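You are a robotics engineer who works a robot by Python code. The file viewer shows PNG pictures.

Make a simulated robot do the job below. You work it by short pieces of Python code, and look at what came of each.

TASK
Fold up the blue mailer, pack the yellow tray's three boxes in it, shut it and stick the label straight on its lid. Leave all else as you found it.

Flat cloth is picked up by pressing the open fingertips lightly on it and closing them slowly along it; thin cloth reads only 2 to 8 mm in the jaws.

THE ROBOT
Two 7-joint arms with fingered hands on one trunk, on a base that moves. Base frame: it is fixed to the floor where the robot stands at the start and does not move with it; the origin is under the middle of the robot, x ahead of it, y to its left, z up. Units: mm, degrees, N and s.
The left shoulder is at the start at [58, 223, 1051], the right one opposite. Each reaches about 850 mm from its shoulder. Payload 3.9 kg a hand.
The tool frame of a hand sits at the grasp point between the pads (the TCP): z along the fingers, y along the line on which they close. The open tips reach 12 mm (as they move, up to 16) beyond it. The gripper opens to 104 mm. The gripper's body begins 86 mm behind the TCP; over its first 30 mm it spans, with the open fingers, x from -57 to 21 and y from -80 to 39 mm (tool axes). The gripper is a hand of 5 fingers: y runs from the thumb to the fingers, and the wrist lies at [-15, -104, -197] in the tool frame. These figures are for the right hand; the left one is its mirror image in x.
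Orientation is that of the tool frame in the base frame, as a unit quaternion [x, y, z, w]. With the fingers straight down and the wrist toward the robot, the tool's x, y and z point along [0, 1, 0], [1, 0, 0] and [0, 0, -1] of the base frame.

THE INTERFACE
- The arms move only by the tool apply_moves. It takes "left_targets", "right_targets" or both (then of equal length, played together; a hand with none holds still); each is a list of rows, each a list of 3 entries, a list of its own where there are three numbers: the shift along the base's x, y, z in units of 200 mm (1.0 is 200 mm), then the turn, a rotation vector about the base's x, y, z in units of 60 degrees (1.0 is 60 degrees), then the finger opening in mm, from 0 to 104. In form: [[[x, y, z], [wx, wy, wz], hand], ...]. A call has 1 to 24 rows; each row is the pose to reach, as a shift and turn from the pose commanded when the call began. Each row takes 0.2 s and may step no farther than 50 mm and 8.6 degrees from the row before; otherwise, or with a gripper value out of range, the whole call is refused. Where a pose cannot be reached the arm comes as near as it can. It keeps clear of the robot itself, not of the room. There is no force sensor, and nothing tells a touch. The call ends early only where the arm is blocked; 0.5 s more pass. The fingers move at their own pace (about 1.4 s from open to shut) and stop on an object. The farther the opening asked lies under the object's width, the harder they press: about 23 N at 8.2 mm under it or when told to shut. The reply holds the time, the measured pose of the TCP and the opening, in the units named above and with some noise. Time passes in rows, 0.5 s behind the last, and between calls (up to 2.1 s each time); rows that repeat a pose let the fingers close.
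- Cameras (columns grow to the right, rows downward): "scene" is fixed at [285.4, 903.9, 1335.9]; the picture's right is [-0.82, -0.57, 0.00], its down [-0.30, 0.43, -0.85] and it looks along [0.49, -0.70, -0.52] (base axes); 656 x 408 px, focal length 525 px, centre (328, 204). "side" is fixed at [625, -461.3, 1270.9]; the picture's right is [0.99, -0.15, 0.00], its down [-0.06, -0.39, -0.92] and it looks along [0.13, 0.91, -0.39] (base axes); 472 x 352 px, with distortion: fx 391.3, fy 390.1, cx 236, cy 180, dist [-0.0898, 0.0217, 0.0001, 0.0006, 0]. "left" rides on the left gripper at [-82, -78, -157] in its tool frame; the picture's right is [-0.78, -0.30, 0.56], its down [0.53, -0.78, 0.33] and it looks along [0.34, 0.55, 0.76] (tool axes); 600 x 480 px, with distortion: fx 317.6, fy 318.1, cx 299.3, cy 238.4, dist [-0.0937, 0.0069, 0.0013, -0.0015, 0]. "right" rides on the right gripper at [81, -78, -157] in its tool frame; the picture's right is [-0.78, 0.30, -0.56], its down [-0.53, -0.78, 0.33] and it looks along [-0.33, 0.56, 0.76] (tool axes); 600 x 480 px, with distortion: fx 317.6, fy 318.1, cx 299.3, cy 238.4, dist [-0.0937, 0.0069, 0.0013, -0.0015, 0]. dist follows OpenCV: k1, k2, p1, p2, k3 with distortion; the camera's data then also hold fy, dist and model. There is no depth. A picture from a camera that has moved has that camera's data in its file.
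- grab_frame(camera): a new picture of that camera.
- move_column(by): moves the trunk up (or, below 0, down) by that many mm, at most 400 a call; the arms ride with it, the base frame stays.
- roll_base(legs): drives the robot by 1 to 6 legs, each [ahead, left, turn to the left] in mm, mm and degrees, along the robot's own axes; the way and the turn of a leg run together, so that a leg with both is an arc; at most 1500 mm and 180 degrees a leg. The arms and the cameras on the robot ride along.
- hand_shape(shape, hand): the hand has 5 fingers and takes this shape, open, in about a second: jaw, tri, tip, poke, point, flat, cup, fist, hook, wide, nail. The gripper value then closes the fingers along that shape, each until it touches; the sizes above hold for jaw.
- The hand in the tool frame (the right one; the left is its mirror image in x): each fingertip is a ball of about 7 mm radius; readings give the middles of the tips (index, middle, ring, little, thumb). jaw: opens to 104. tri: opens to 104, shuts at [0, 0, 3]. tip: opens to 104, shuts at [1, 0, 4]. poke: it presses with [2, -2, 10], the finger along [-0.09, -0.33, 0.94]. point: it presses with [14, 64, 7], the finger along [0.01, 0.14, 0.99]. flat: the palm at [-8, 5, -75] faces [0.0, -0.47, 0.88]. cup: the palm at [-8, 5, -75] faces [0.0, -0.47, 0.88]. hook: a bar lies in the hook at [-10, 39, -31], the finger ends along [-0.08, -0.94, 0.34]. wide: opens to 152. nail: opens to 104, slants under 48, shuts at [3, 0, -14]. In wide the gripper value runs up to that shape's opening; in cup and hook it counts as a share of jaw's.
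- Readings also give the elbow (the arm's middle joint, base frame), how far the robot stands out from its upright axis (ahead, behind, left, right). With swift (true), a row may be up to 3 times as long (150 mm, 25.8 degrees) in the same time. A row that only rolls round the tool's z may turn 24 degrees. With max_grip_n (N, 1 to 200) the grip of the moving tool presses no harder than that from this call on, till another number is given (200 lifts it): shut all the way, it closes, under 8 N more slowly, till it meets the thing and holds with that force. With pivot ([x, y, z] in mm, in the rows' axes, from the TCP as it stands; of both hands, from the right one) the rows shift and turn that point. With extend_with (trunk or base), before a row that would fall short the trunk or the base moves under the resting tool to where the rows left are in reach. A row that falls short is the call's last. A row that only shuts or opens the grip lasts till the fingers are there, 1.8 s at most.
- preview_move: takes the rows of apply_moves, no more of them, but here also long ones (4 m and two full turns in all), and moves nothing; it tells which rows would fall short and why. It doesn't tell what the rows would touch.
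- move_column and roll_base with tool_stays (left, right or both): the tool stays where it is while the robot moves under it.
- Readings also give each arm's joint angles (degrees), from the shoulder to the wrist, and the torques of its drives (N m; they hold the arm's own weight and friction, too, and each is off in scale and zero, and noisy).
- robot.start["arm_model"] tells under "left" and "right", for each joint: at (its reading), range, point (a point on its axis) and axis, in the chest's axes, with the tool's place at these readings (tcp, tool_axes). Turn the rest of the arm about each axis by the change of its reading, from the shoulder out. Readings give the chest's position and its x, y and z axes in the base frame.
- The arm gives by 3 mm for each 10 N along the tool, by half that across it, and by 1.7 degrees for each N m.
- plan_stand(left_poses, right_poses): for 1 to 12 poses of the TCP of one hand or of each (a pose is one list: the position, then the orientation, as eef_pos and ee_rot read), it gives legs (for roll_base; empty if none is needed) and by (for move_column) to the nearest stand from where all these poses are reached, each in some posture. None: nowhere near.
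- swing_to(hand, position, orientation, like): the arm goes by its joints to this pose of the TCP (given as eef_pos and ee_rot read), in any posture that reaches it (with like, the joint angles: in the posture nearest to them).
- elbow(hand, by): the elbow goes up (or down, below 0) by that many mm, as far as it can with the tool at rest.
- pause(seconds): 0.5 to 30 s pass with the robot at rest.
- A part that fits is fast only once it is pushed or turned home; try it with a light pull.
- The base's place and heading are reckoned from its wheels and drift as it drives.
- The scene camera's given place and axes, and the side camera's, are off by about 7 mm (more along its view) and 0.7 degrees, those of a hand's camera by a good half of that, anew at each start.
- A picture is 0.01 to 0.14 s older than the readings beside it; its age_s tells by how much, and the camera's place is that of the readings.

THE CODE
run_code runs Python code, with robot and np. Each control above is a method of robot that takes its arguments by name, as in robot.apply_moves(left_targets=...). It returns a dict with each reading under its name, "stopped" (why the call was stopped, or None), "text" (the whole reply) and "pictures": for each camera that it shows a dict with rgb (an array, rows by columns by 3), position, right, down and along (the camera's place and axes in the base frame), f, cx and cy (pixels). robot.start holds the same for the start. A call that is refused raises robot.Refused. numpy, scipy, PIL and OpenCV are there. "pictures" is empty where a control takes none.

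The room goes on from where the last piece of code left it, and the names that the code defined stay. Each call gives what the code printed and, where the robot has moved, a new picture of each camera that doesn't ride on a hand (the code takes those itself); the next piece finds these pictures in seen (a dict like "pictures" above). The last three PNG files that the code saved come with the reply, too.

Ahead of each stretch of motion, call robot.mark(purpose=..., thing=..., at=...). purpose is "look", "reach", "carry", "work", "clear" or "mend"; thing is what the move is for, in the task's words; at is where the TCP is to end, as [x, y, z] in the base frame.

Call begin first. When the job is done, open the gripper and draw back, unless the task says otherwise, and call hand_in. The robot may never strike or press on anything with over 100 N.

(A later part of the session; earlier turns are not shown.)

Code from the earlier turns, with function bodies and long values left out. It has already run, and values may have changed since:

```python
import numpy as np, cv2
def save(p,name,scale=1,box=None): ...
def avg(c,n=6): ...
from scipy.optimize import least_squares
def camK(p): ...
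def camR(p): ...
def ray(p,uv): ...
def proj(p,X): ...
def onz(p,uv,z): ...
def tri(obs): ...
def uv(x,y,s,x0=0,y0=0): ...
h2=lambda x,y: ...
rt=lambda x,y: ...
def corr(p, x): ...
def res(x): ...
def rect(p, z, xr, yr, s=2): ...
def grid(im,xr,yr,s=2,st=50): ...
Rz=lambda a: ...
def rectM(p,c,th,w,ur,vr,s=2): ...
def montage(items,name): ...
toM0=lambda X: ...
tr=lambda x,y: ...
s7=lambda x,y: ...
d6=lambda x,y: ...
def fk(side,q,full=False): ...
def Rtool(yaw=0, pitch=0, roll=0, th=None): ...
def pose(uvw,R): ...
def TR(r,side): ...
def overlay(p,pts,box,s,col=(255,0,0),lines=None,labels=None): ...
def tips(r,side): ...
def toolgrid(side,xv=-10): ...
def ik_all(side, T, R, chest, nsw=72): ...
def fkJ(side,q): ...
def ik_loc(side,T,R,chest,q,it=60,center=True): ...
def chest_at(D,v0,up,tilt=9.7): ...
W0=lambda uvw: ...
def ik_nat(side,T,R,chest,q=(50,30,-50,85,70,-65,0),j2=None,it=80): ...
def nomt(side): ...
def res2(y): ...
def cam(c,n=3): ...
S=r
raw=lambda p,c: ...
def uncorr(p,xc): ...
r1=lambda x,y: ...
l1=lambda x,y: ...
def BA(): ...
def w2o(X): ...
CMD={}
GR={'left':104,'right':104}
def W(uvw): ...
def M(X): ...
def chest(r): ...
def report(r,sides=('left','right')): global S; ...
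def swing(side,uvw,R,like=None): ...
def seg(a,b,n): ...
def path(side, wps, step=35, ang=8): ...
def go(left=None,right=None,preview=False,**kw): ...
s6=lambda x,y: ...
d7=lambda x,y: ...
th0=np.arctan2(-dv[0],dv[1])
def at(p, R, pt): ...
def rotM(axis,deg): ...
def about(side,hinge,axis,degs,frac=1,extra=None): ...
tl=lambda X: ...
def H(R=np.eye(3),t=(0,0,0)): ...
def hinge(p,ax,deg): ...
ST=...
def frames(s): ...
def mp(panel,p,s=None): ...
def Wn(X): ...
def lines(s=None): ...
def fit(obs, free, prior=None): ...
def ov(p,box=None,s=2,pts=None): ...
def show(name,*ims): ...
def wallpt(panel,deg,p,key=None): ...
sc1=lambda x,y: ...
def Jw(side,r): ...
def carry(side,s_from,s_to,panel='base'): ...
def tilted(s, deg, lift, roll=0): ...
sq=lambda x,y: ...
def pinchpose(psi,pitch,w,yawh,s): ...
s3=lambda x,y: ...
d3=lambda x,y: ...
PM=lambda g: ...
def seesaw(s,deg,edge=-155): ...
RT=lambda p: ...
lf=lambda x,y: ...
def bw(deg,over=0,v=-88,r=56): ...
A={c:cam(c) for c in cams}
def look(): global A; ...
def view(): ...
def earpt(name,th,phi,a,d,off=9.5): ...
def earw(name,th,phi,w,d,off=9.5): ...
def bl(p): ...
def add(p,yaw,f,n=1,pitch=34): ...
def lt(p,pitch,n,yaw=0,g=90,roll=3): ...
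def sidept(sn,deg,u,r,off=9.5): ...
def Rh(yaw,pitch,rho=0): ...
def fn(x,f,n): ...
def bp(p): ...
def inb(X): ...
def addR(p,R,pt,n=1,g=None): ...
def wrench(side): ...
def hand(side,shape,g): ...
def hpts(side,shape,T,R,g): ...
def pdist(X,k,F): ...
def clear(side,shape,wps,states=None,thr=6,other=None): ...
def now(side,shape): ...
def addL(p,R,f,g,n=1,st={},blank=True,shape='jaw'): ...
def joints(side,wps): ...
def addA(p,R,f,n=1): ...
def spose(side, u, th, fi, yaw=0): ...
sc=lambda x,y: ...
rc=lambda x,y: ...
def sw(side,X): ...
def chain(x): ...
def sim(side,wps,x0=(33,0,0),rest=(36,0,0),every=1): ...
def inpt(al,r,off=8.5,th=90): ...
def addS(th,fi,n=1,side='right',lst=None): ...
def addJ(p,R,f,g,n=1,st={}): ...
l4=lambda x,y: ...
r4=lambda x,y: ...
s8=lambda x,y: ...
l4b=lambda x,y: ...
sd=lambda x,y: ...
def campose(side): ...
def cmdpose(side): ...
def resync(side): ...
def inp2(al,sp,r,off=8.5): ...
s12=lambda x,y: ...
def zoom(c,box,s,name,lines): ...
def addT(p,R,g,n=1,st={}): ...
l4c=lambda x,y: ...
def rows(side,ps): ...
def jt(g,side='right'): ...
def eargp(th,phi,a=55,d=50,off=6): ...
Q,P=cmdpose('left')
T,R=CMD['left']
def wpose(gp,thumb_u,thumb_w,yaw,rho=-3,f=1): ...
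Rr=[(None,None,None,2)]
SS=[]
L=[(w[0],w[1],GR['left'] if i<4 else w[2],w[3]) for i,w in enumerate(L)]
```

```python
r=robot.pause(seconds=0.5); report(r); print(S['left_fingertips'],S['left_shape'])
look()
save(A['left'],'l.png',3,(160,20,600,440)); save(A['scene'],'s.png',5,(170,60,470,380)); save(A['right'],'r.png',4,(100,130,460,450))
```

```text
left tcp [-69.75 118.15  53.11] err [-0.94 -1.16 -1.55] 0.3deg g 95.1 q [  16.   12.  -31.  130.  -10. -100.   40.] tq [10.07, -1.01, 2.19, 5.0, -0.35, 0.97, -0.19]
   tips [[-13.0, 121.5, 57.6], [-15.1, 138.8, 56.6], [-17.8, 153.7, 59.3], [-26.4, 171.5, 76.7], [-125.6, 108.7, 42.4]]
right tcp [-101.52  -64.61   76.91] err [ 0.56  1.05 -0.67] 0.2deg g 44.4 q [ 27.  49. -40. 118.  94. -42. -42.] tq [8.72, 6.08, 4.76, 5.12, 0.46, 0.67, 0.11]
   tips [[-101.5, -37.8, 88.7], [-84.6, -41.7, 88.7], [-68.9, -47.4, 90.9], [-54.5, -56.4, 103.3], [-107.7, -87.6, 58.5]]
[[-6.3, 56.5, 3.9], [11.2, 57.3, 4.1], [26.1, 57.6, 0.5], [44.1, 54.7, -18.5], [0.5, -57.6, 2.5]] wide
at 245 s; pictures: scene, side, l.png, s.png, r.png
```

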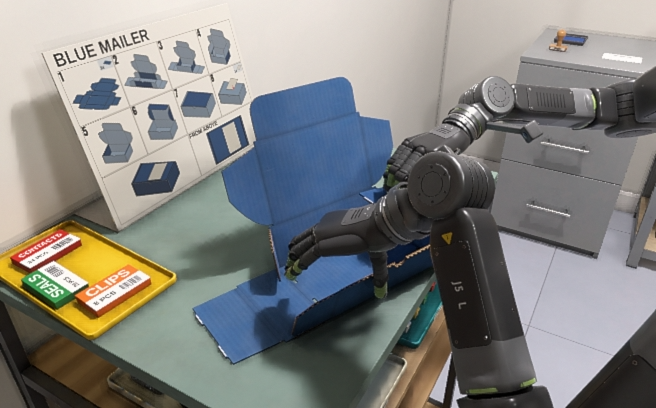

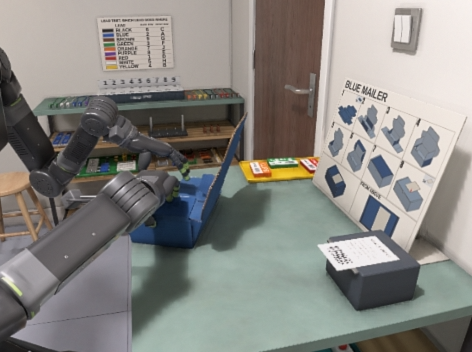

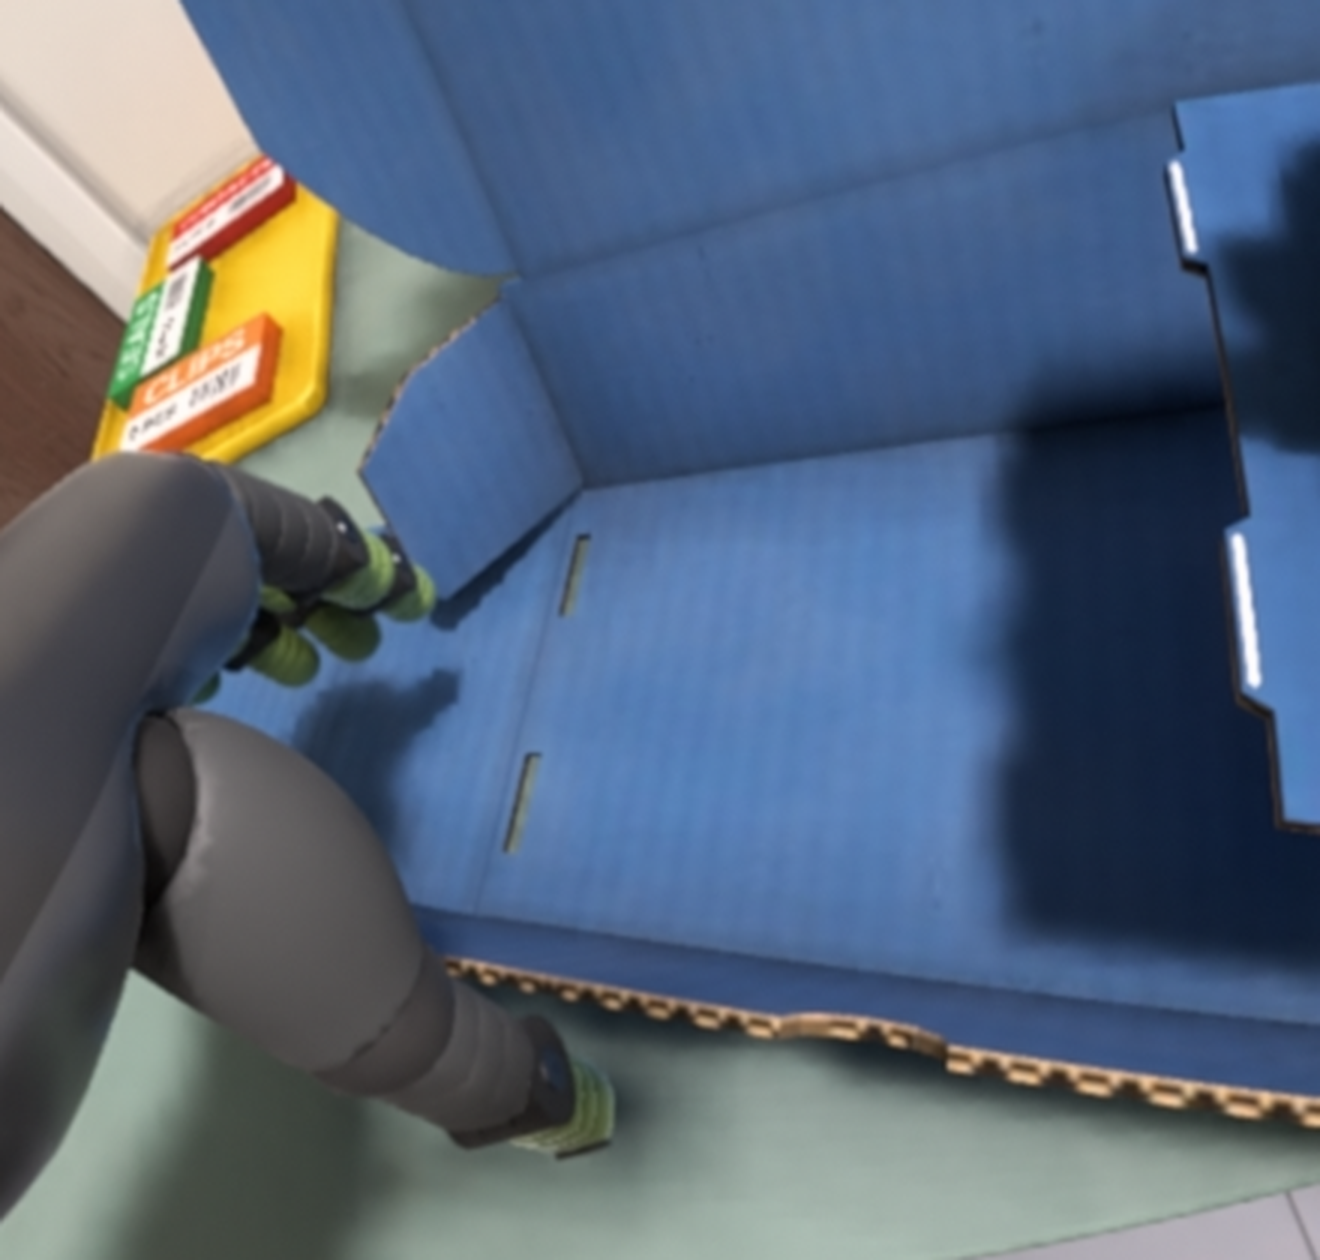

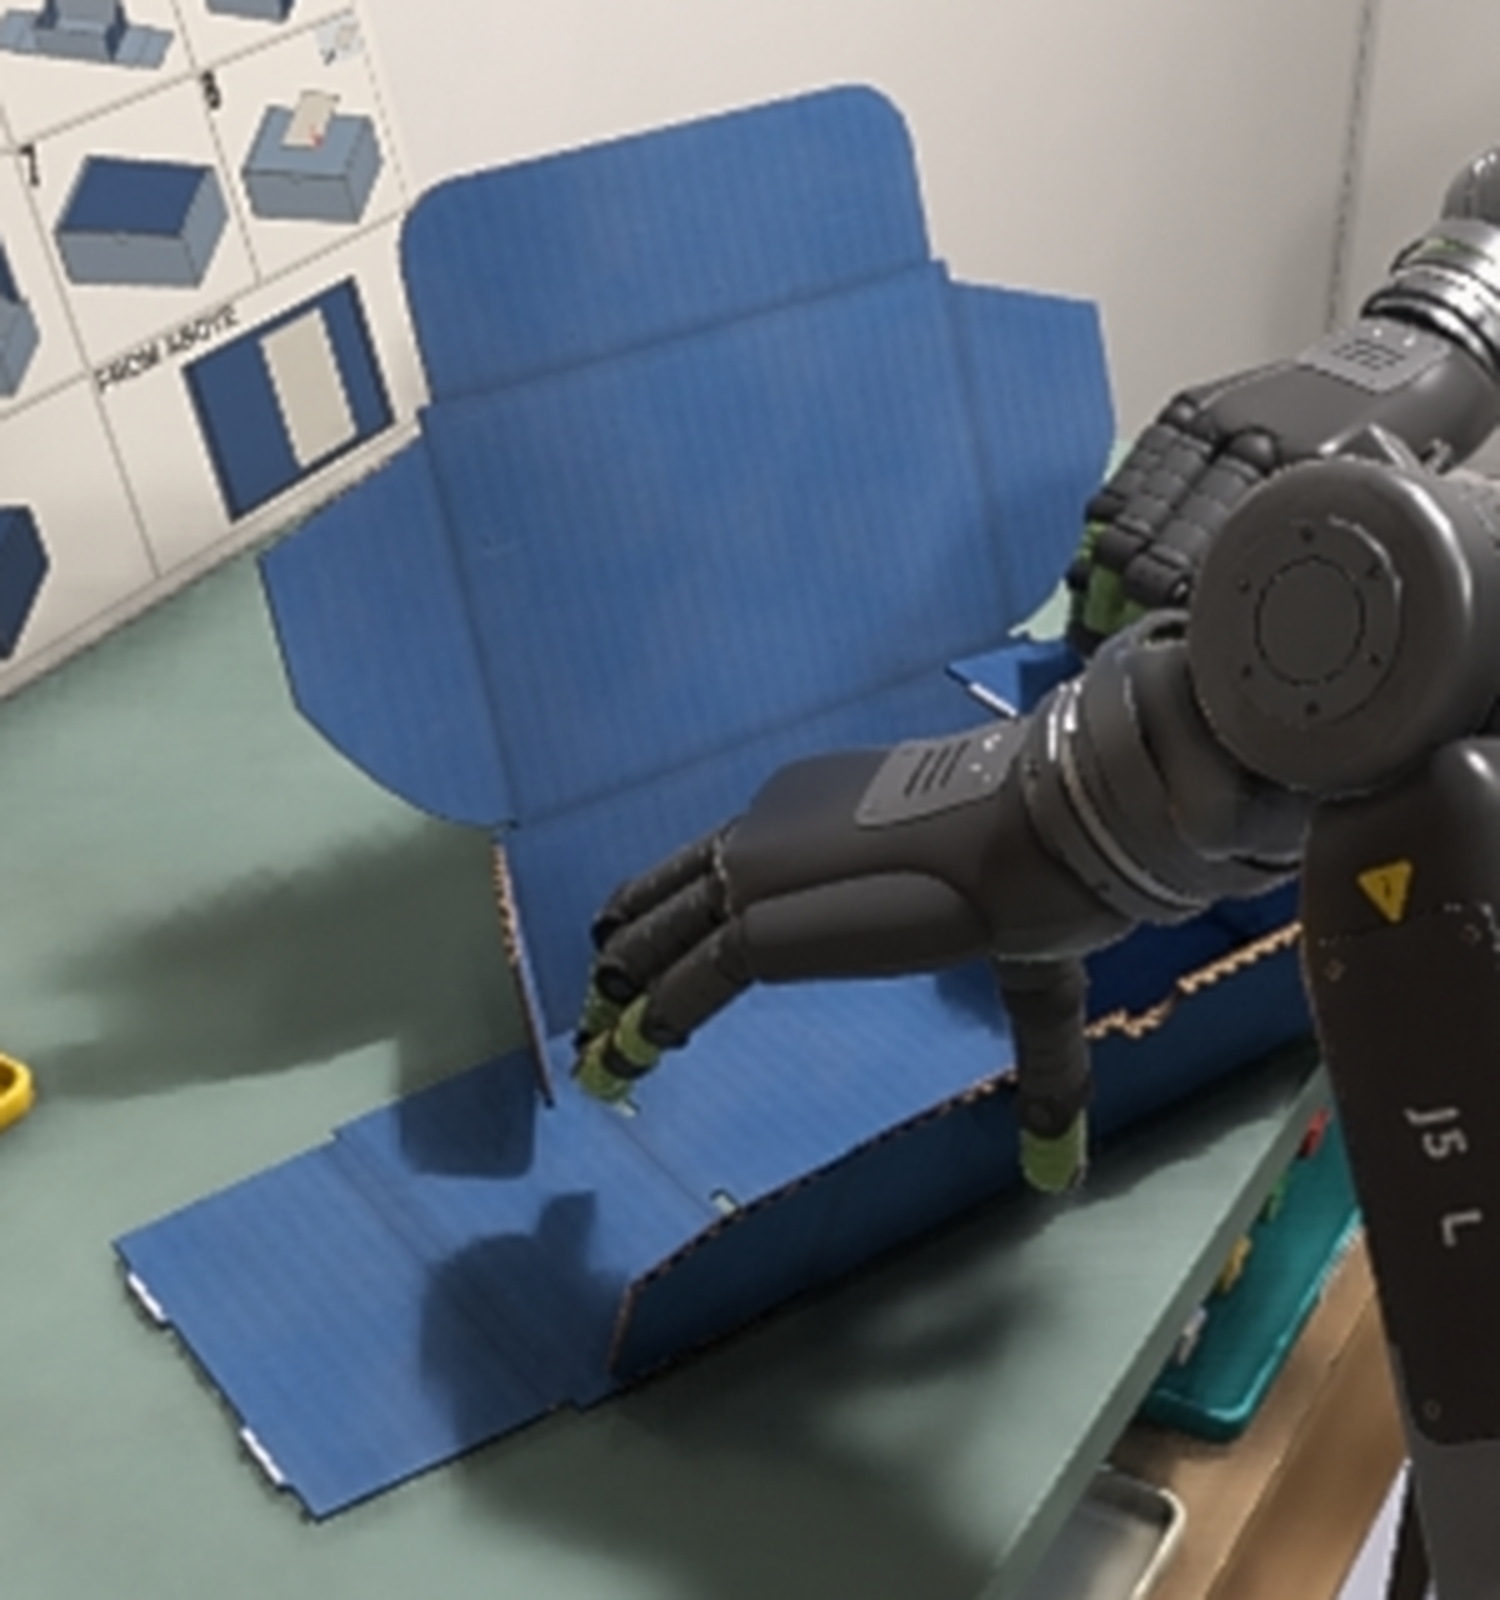

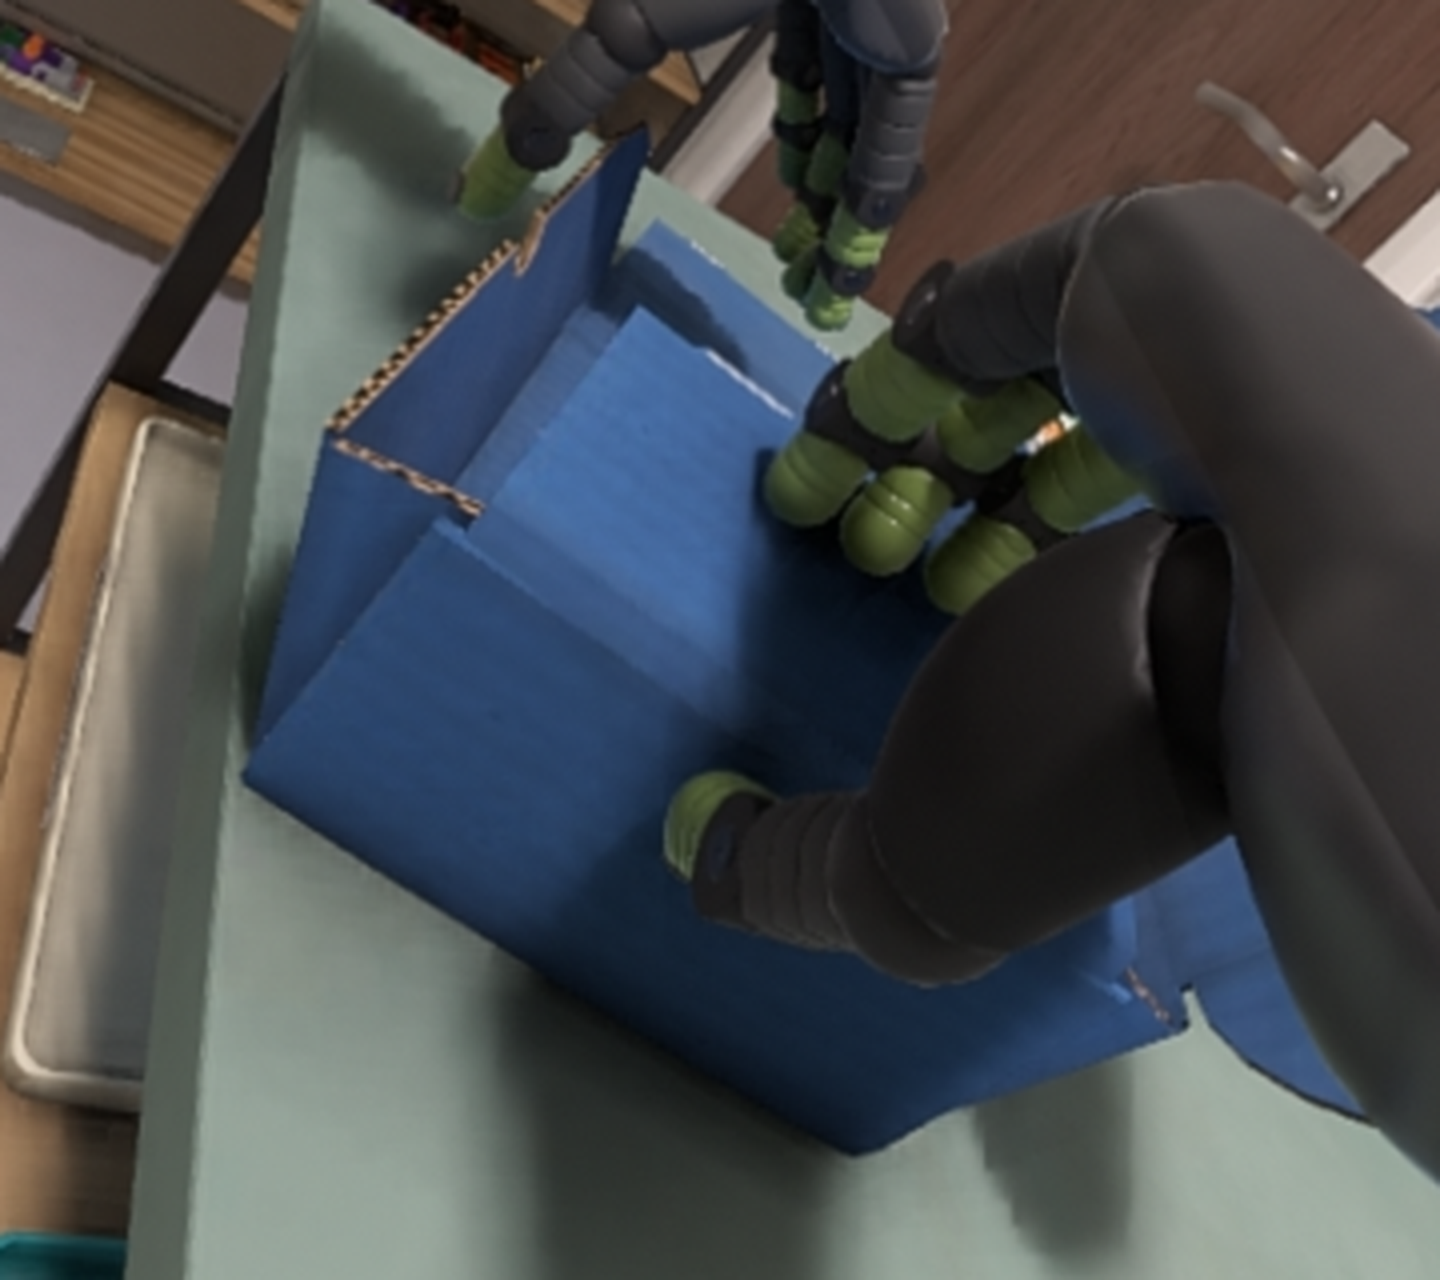

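```python
l3=lambda x,y:np.array(uv(x,y,3,160,20)); s5=lambda x,y:np.array(uv(x,y,5,170,60)); r4d=lambda x,y:np.array(uv(x,y,4,100,130))
P=A['left'];Sc=A['scene'];Rc=A['right']
obsL=[(P,l3(403,380),'earLB',(129.5,142.5,-1)),(P,l3(361,470),'earLB',(116.5,166.7,-1)),(P,l3(520,275),'back',(135.5,97)),(P,l3(583,488),'base',(68,107)),(P,l3(575,576),'base',(35,101.7)),(P,l3(521,803),'base',(-35,101.7)),(P,l3(477,915),'base',(-68,107)),(P,l3(783,1028),'front',(-134,11,-1)),(P,l3(947,1057),'front',(-134,-11,-1)),
(P,l3(1175,102),'inR',(60,-248,-2)),(P,l3(1282,822),'inR',(-60,-248,-2))]
obsS=[(Sc,s5(115,1243),'inL',(60,248)),(Sc,s5(315,1518),'inL',(-60,248)),(Sc,s5(517,825),'back',(135.5,97)),(Sc,s5(946,262),'lid',(264,-97)),(Sc,s5(420,408),'lid',(264,97)),(Sc,s5(946,668),'inR',(60,-248,-1)),(Sc,s5(550,1105),'earLB',(73,166.7,-1))]
obsR=[(Rc,r4d(640,305),'inR',(-60,-248,-2)),(Rc,r4d(443,517),'outR',(-68,-176,-2)),(Rc,r4d(243,777),'outR',(-68,-107,-2)),(Rc,r4d(857,1158),'outR',(68,-107,-2)),(Rc,r4d(1190,1025),'back',(135.5,-104.5,-2)),(Rc,r4d(328,428),'front',(-134,-104.5,-2)),(Rc,r4d(657,220),'inL',(-60,248))]
ST.update(u=-50,v=15,yaw=-24,front=71,back=66)
fit(obsL+obsS+obsR,['u','v','w','yaw','roll','tilt','back','front','earLB','outR','inR','outL']); yB=ST['yaw']
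print(sw('right',M(tips(S,'right'))).round(1).tolist(), inb(M(tips(S,'right'))).round(1).tolist()); print(inb(M(tips(S,'left'))).round(1).tolist())
view()
```

```text
{'u': -49.6, 'v': 23.1, 'w': -0.7, 'yaw': -24.1, 'roll': 0.5, 'tilt': 0.2, 'back': 71.8, 'front': 75.3, 'earLB': 64.1, 'outR': 87.3, 'inR': 75.0, 'outL': -0.6} res [[1.1, -0.3], [-0.1, 1.2], [1.8, 0.4], [-1.0, -0.4], [-0.3, 0.3], [-0.3, 0.8], [-1.6, 3.9], [-1.4, 0.5], [0.0, 1.0], [0.9, 0.2], [-0.2, 1.9], [-0.5, 0.1], [-0.7, 0.1], [-0.2, -0.1], [0.9, 0.3], [1.0, 0.1], [0.2, -0.4], [-0.8, -0.3], [3.9, -0.1], [1.2, -0.2], [0.5, -0.0], [2.0, 0.9], [1.2, 2.7], [3.4, 3.1], [2.2, 1.6]]
[[31.1, 91.1], [34.4, 91.1], [35.6, 93.2], [33.4, 105.6], [-17.3, 61.5]] [[-22.1, -75.9, 90.1], [-5.1, -72.6, 90.1], [11.5, -71.4, 92.2], [28.4, -73.6, 104.6], [-7.5, -124.3, 60.5]]
[[-6.6, 105.2, 57.3], [-15.6, 120.2, 56.2], [-24.1, 132.7, 58.8], [-39.2, 145.6, 76.1], [-104.2, 47.5, 43.0]]
at 245 s; pictures: a.png, b.png
```

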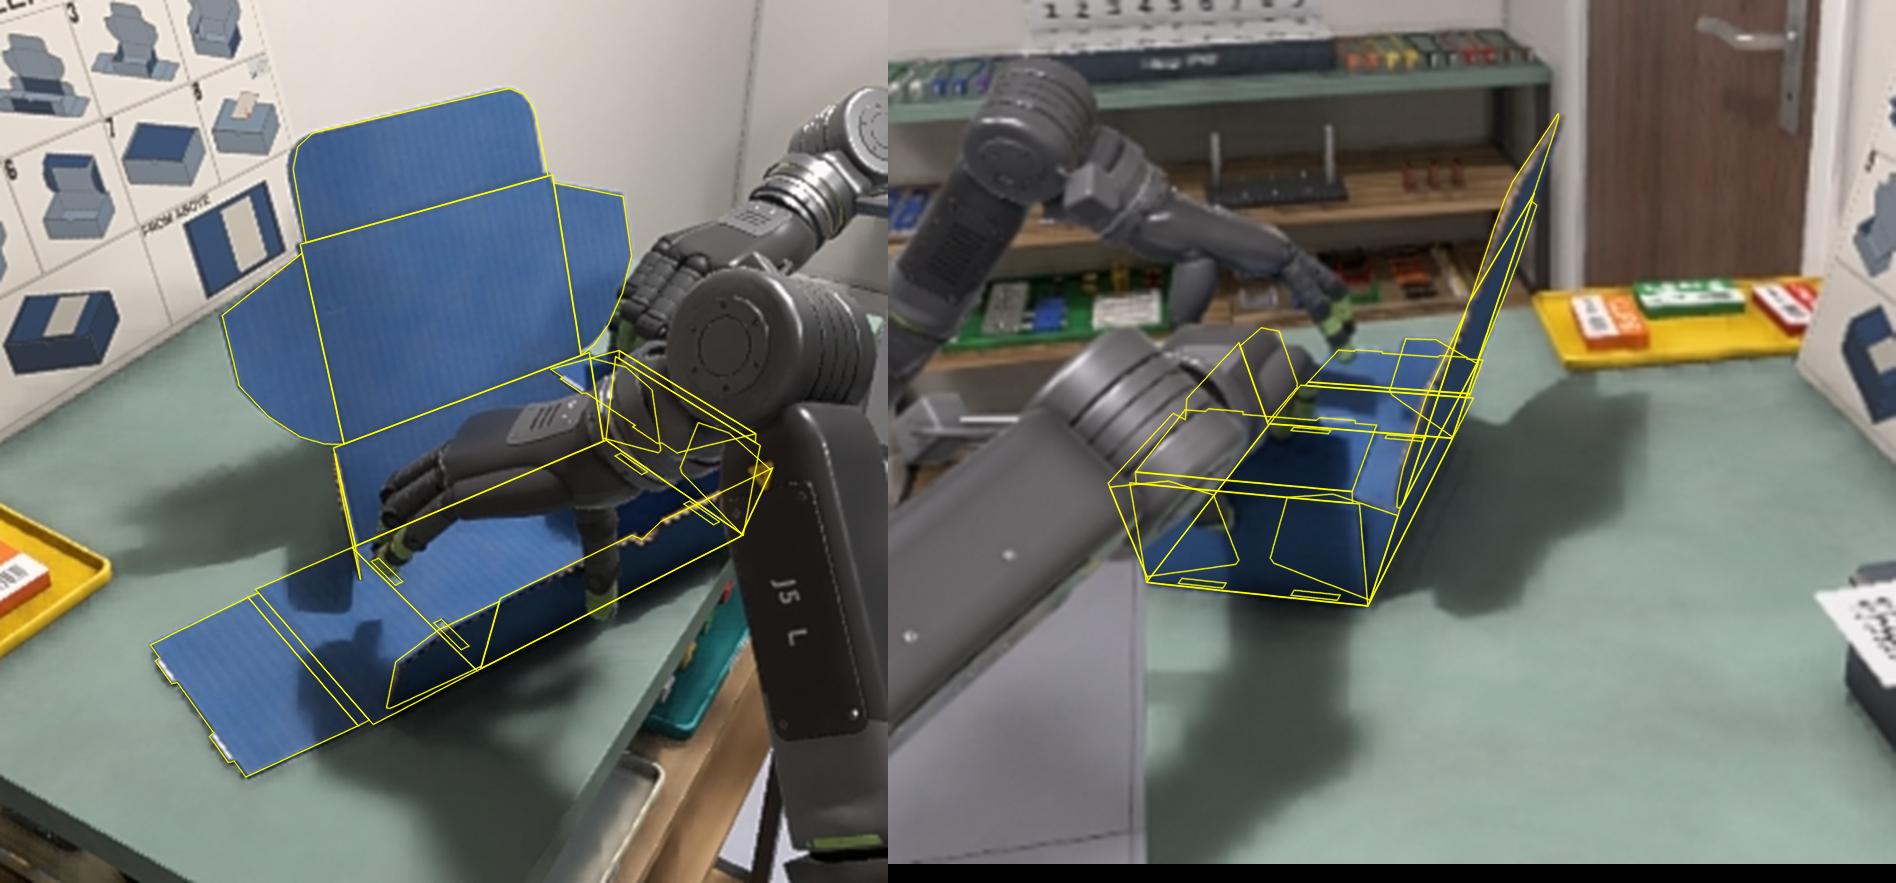

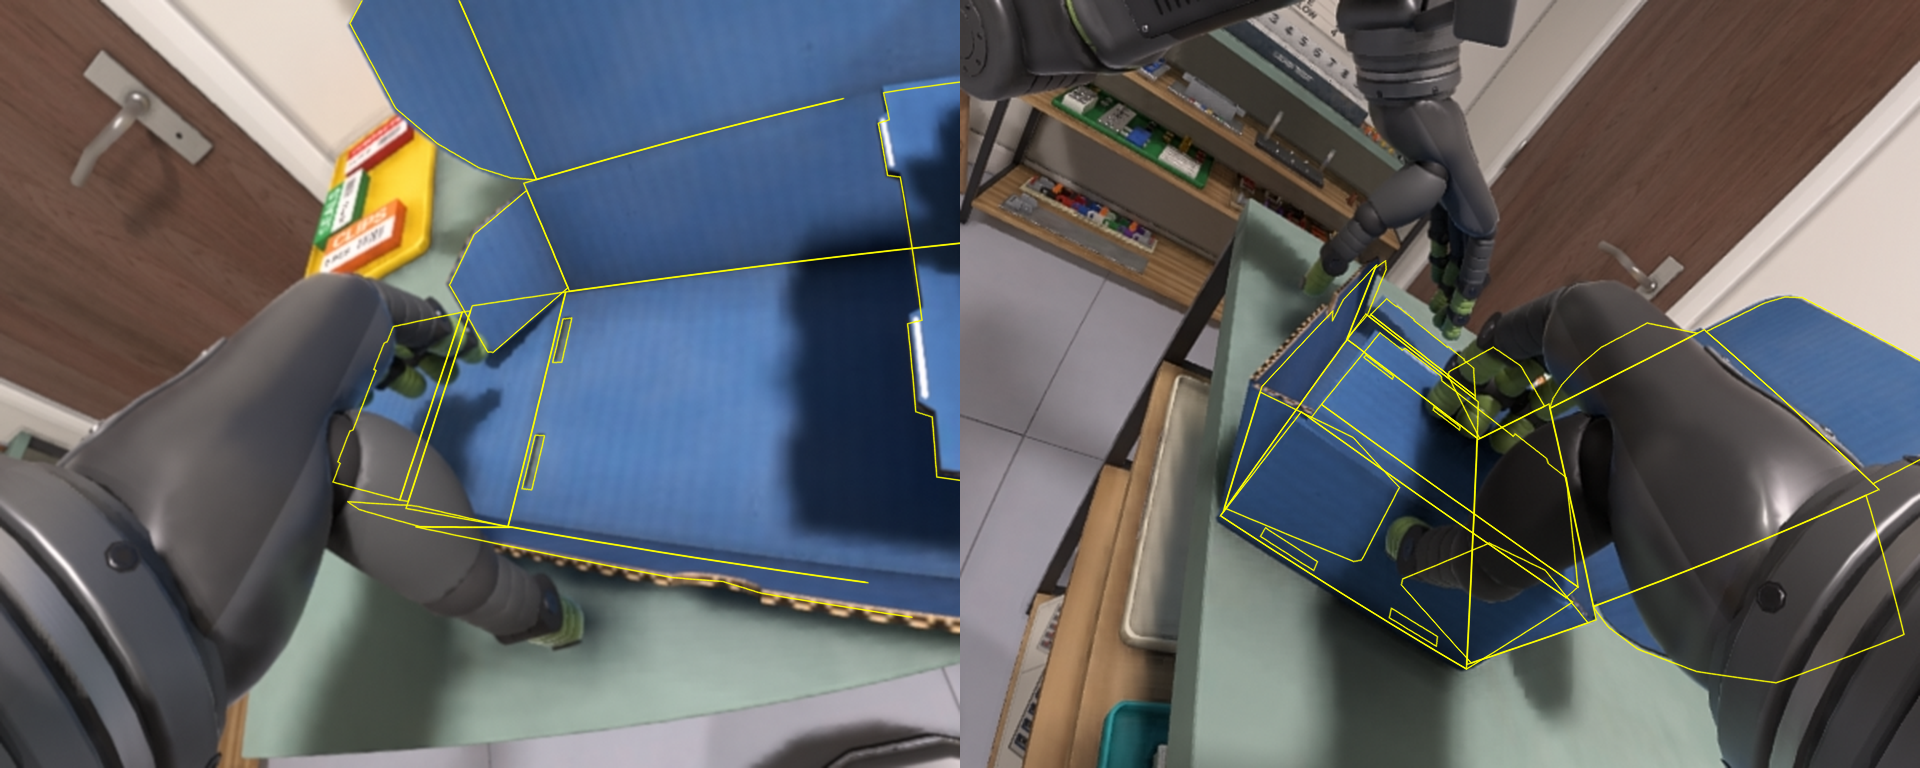

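```python
ST.update(w=0,roll=0,tilt=0,outL=0)
fit(obsL,['u','v','yaw','back','front','earLB']); yB=ST['yaw']
G=134
def eartop(th,d,off,phi=64): return inb(mp('earLB',(68+63.5-2*d/38+off,104.5+d,-1),dict(ST,back=th,earLB=phi)))[0]
L=[];SS=[]
def addW(p,yaw,pitch,g=G,n=1,st={},rho=-3):
    R=Rh(yB+yaw,pitch,rho); t=jt(g,'left'); T=at(bp(p),R,t[1]); L.append((T,R,g,n)); SS.append(st); print(inb(T+t@(Rz(th0).T@R).T)[[0,1,2,4]].round(1).tolist())
th0_=ST['back']
addW([14,121,80],27,1,117,2); addW(eartop(th0_,31,18),16,-3,G,2); addW(eartop(th0_,31,7),16,-3,G,2)
na=len(L)
for th,off,yaw,p in[(th0_+1,4,16,-3),(78,2,16,-3),(84,0.5,16,-1),(89,-1,16,3),(92,-3.5,16,7)]: addW(eartop(th,31,off),yaw,p,G,1,dict(back=th,end=1))
nb=len(L)
addW(eartop(92,31,-4),21,11,G,2,dict(back=92,front=83,end=1)); addW(eartop(92,31,-4),25,15,G,2,dict(back=92,front=89,end=1))
clear('left','jaw',L,SS,thr=12,other=now('right','jaw')); go(left=L,preview=True)
```

```text
{'u': -49.8, 'v': 22.5, 'yaw': -24.1, 'back': 71.7, 'front': 75.2, 'earLB': 61.9} res [[0.9, -0.3], [-0.8, 0.7], [2.3, 0.5], [-0.0, -0.2], [0.6, 0.4], [0.5, 0.8], [-0.8, 4.0], [-1.6, -0.2], [0.0, 0.1], [0.4, -1.9], [-0.2, -0.8]]
[[21.7, 105.6, 82.0], [14.0, 121.0, 80.0], [7.1, 136.0, 82.8], [-98.4, 51.6, 80.2]]
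[[71.6, 102.1, 86.6], [67.0, 119.0, 84.4], [63.3, 134.1, 86.9], [-72.3, 68.5, 94.5]]
[[68.2, 102.1, 76.2], [63.6, 119.0, 74.0], [59.8, 134.1, 76.4], [-75.8, 68.5, 84.1]]
[[66.0, 102.1, 73.2], [61.4, 119.0, 71.0], [57.6, 134.1, 73.5], [-77.9, 68.5, 81.1]]
[[59.0, 102.1, 70.4], [54.5, 119.0, 68.2], [50.7, 134.1, 70.6], [-84.9, 68.5, 78.3]]
[[51.8, 102.1, 67.1], [47.2, 119.0, 64.9], [43.3, 134.1, 67.4], [-92.3, 68.2, 69.8]]
[[46.1, 102.1, 63.5], [41.6, 119.0, 61.3], [37.5, 134.0, 63.8], [-97.7, 67.7, 56.0]]
[[42.9, 102.0, 59.5], [38.6, 119.0, 57.4], [34.2, 134.0, 59.9], [-99.9, 67.4, 41.7]]
[[44.3, 102.5, 59.0], [38.6, 119.0, 56.9], [32.7, 133.4, 59.4], [-93.2, 55.6, 31.0]]
[[45.4, 102.9, 58.9], [38.6, 119.0, 56.9], [31.5, 132.9, 59.3], [-86.3, 47.0, 20.9]]
0 wp 0 {'front': (7.0, 't2')}
1 wp 0 {'front': (6.6, 't2')}
2 wp 1 {'earLB': (10.1, 'm2')}
3 wp 1 {'earLB': (7.5, 'm2')}
4 wp 2 {'earLB': (4.5, 'm2')}
5 wp 2 {'earLB': (-0.9, 'm2')}
6 wp 3 {'front': (10.8, 't2'), 'earLB': (-3.8, 'm2')}
7 wp 4 {'front': (6.3, 't2'), 'earLB': (-5.7, 'm2')}
8 wp 5 {'front': (0.5, 't2'), 'earLB': (-6.8, 'm2')}
9 wp 6 {'front': (0.6, 't2'), 'earLB': (-6.9, 'm2')}
10 wp 7 {'front': (-0.1, 't2'), 'earLB': (-6.9, 'm2')}
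11 wp 8 {'front': (5.0, 't2'), 'earLB': (-7.0, 'm2')}
12 wp 8 {'front': (1.9, 't2'), 'earLB': (-6.9, 'm2')}
13 wp 9 {'front': (4.4, 't1'), 'earLB': (-6.9, 'm2')}
14 wp 9 {'front': (1.1, 't1'), 'earLB': (-6.9, 'm2')}
15 rows: every row is in reach
left fingertips at the last pose, as now bent (base frame): [[678.0, 422.0, 869.0], [677.0, 439.0, 867.0], [675.0, 455.0, 871.0], [666.0, 471.0, 886.0], [567.0, 415.0, 840.0]]
at 245 s; pictures: scene, side
```

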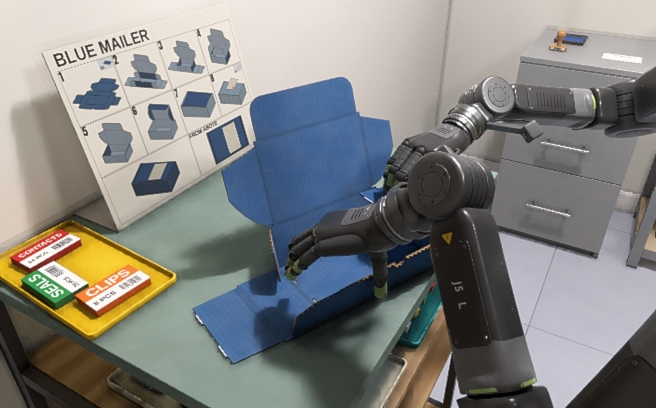

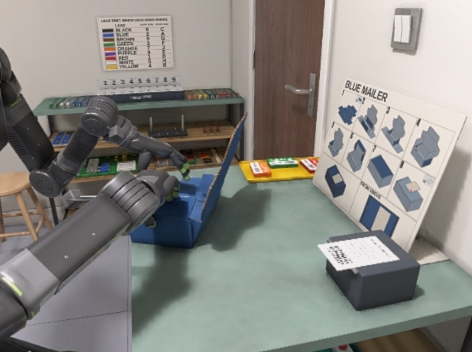

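```python
L=[];SS=[]
addW([14,121,80],27,1,117,2); addW(eartop(th0_,31,18,62.5),17,-3,G,2); addW(eartop(th0_,31,11,62.5),16,-3,G,1)
robot.mark(purpose='mend',thing='blue mailer: finger back onto the left back ear',at=W(L[-1][0]).tolist())
r=go(left=L)
print(S['left_fingertips']); print(inb(M(tips(S,'left'))).round(1).tolist())
look(); save(A['left'],'l.png',5,(200,100,440,320))
```

```text
[[21.7, 105.6, 82.0], [14.0, 121.0, 80.0], [7.1, 136.0, 82.8], [-98.4, 51.6, 80.2]]
[[72.3, 102.9, 86.5], [67.4, 119.7, 84.3], [63.4, 134.8, 86.8], [-71.0, 66.8, 94.4]]
[[69.8, 102.8, 79.9], [65.2, 119.7, 77.7], [61.4, 134.8, 80.1], [-74.1, 69.2, 87.8]]
left tcp [-16.78 103.79  79.31] err [-1.52 -0.43  1.51] 0.1deg g 132.5 q [  34.   15.  -28.  115.   18. -103.   29.] tq [14.61, -0.48, 3.34, 4.87, -0.15, 0.86, -0.15]
   tips [[56.0, 87.3, 82.6], [58.0, 104.6, 79.8], [61.5, 120.6, 83.1], [59.2, 137.7, 102.3], [-89.3, 114.7, 90.3]]
right tcp [-101.15  -63.73   76.31] err [ 0.94  1.92 -1.27] 0.2deg g 44.0 q [ 27.  49. -40. 118.  94. -42. -43.] tq [8.96, 6.28, 5.12, 4.97, 0.47, 0.82, 0.17]
   tips [[-101.1, -36.9, 88.1], [-84.2, -40.8, 88.1], [-68.6, -46.5, 90.3], [-54.1, -55.6, 102.7], [-107.3, -86.8, 57.9]]
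  >> left joints allow a turn about the tool's z of: [210.0, -20.0]
[[-6.3, 74.1, -6.9], [11.2, 73.8, -4.9], [27.4, 74.8, -9.2], [43.0, 69.1, -28.9], [0.1, -73.8, -7.2]]
[[70.0, 102.4, 82.6], [64.8, 119.0, 79.8], [61.5, 135.1, 83.1], [52.4, 149.8, 102.3], [-73.8, 68.1, 90.3]]
at 247 s; pictures: scene, side, a.png, b.png, l.png
```

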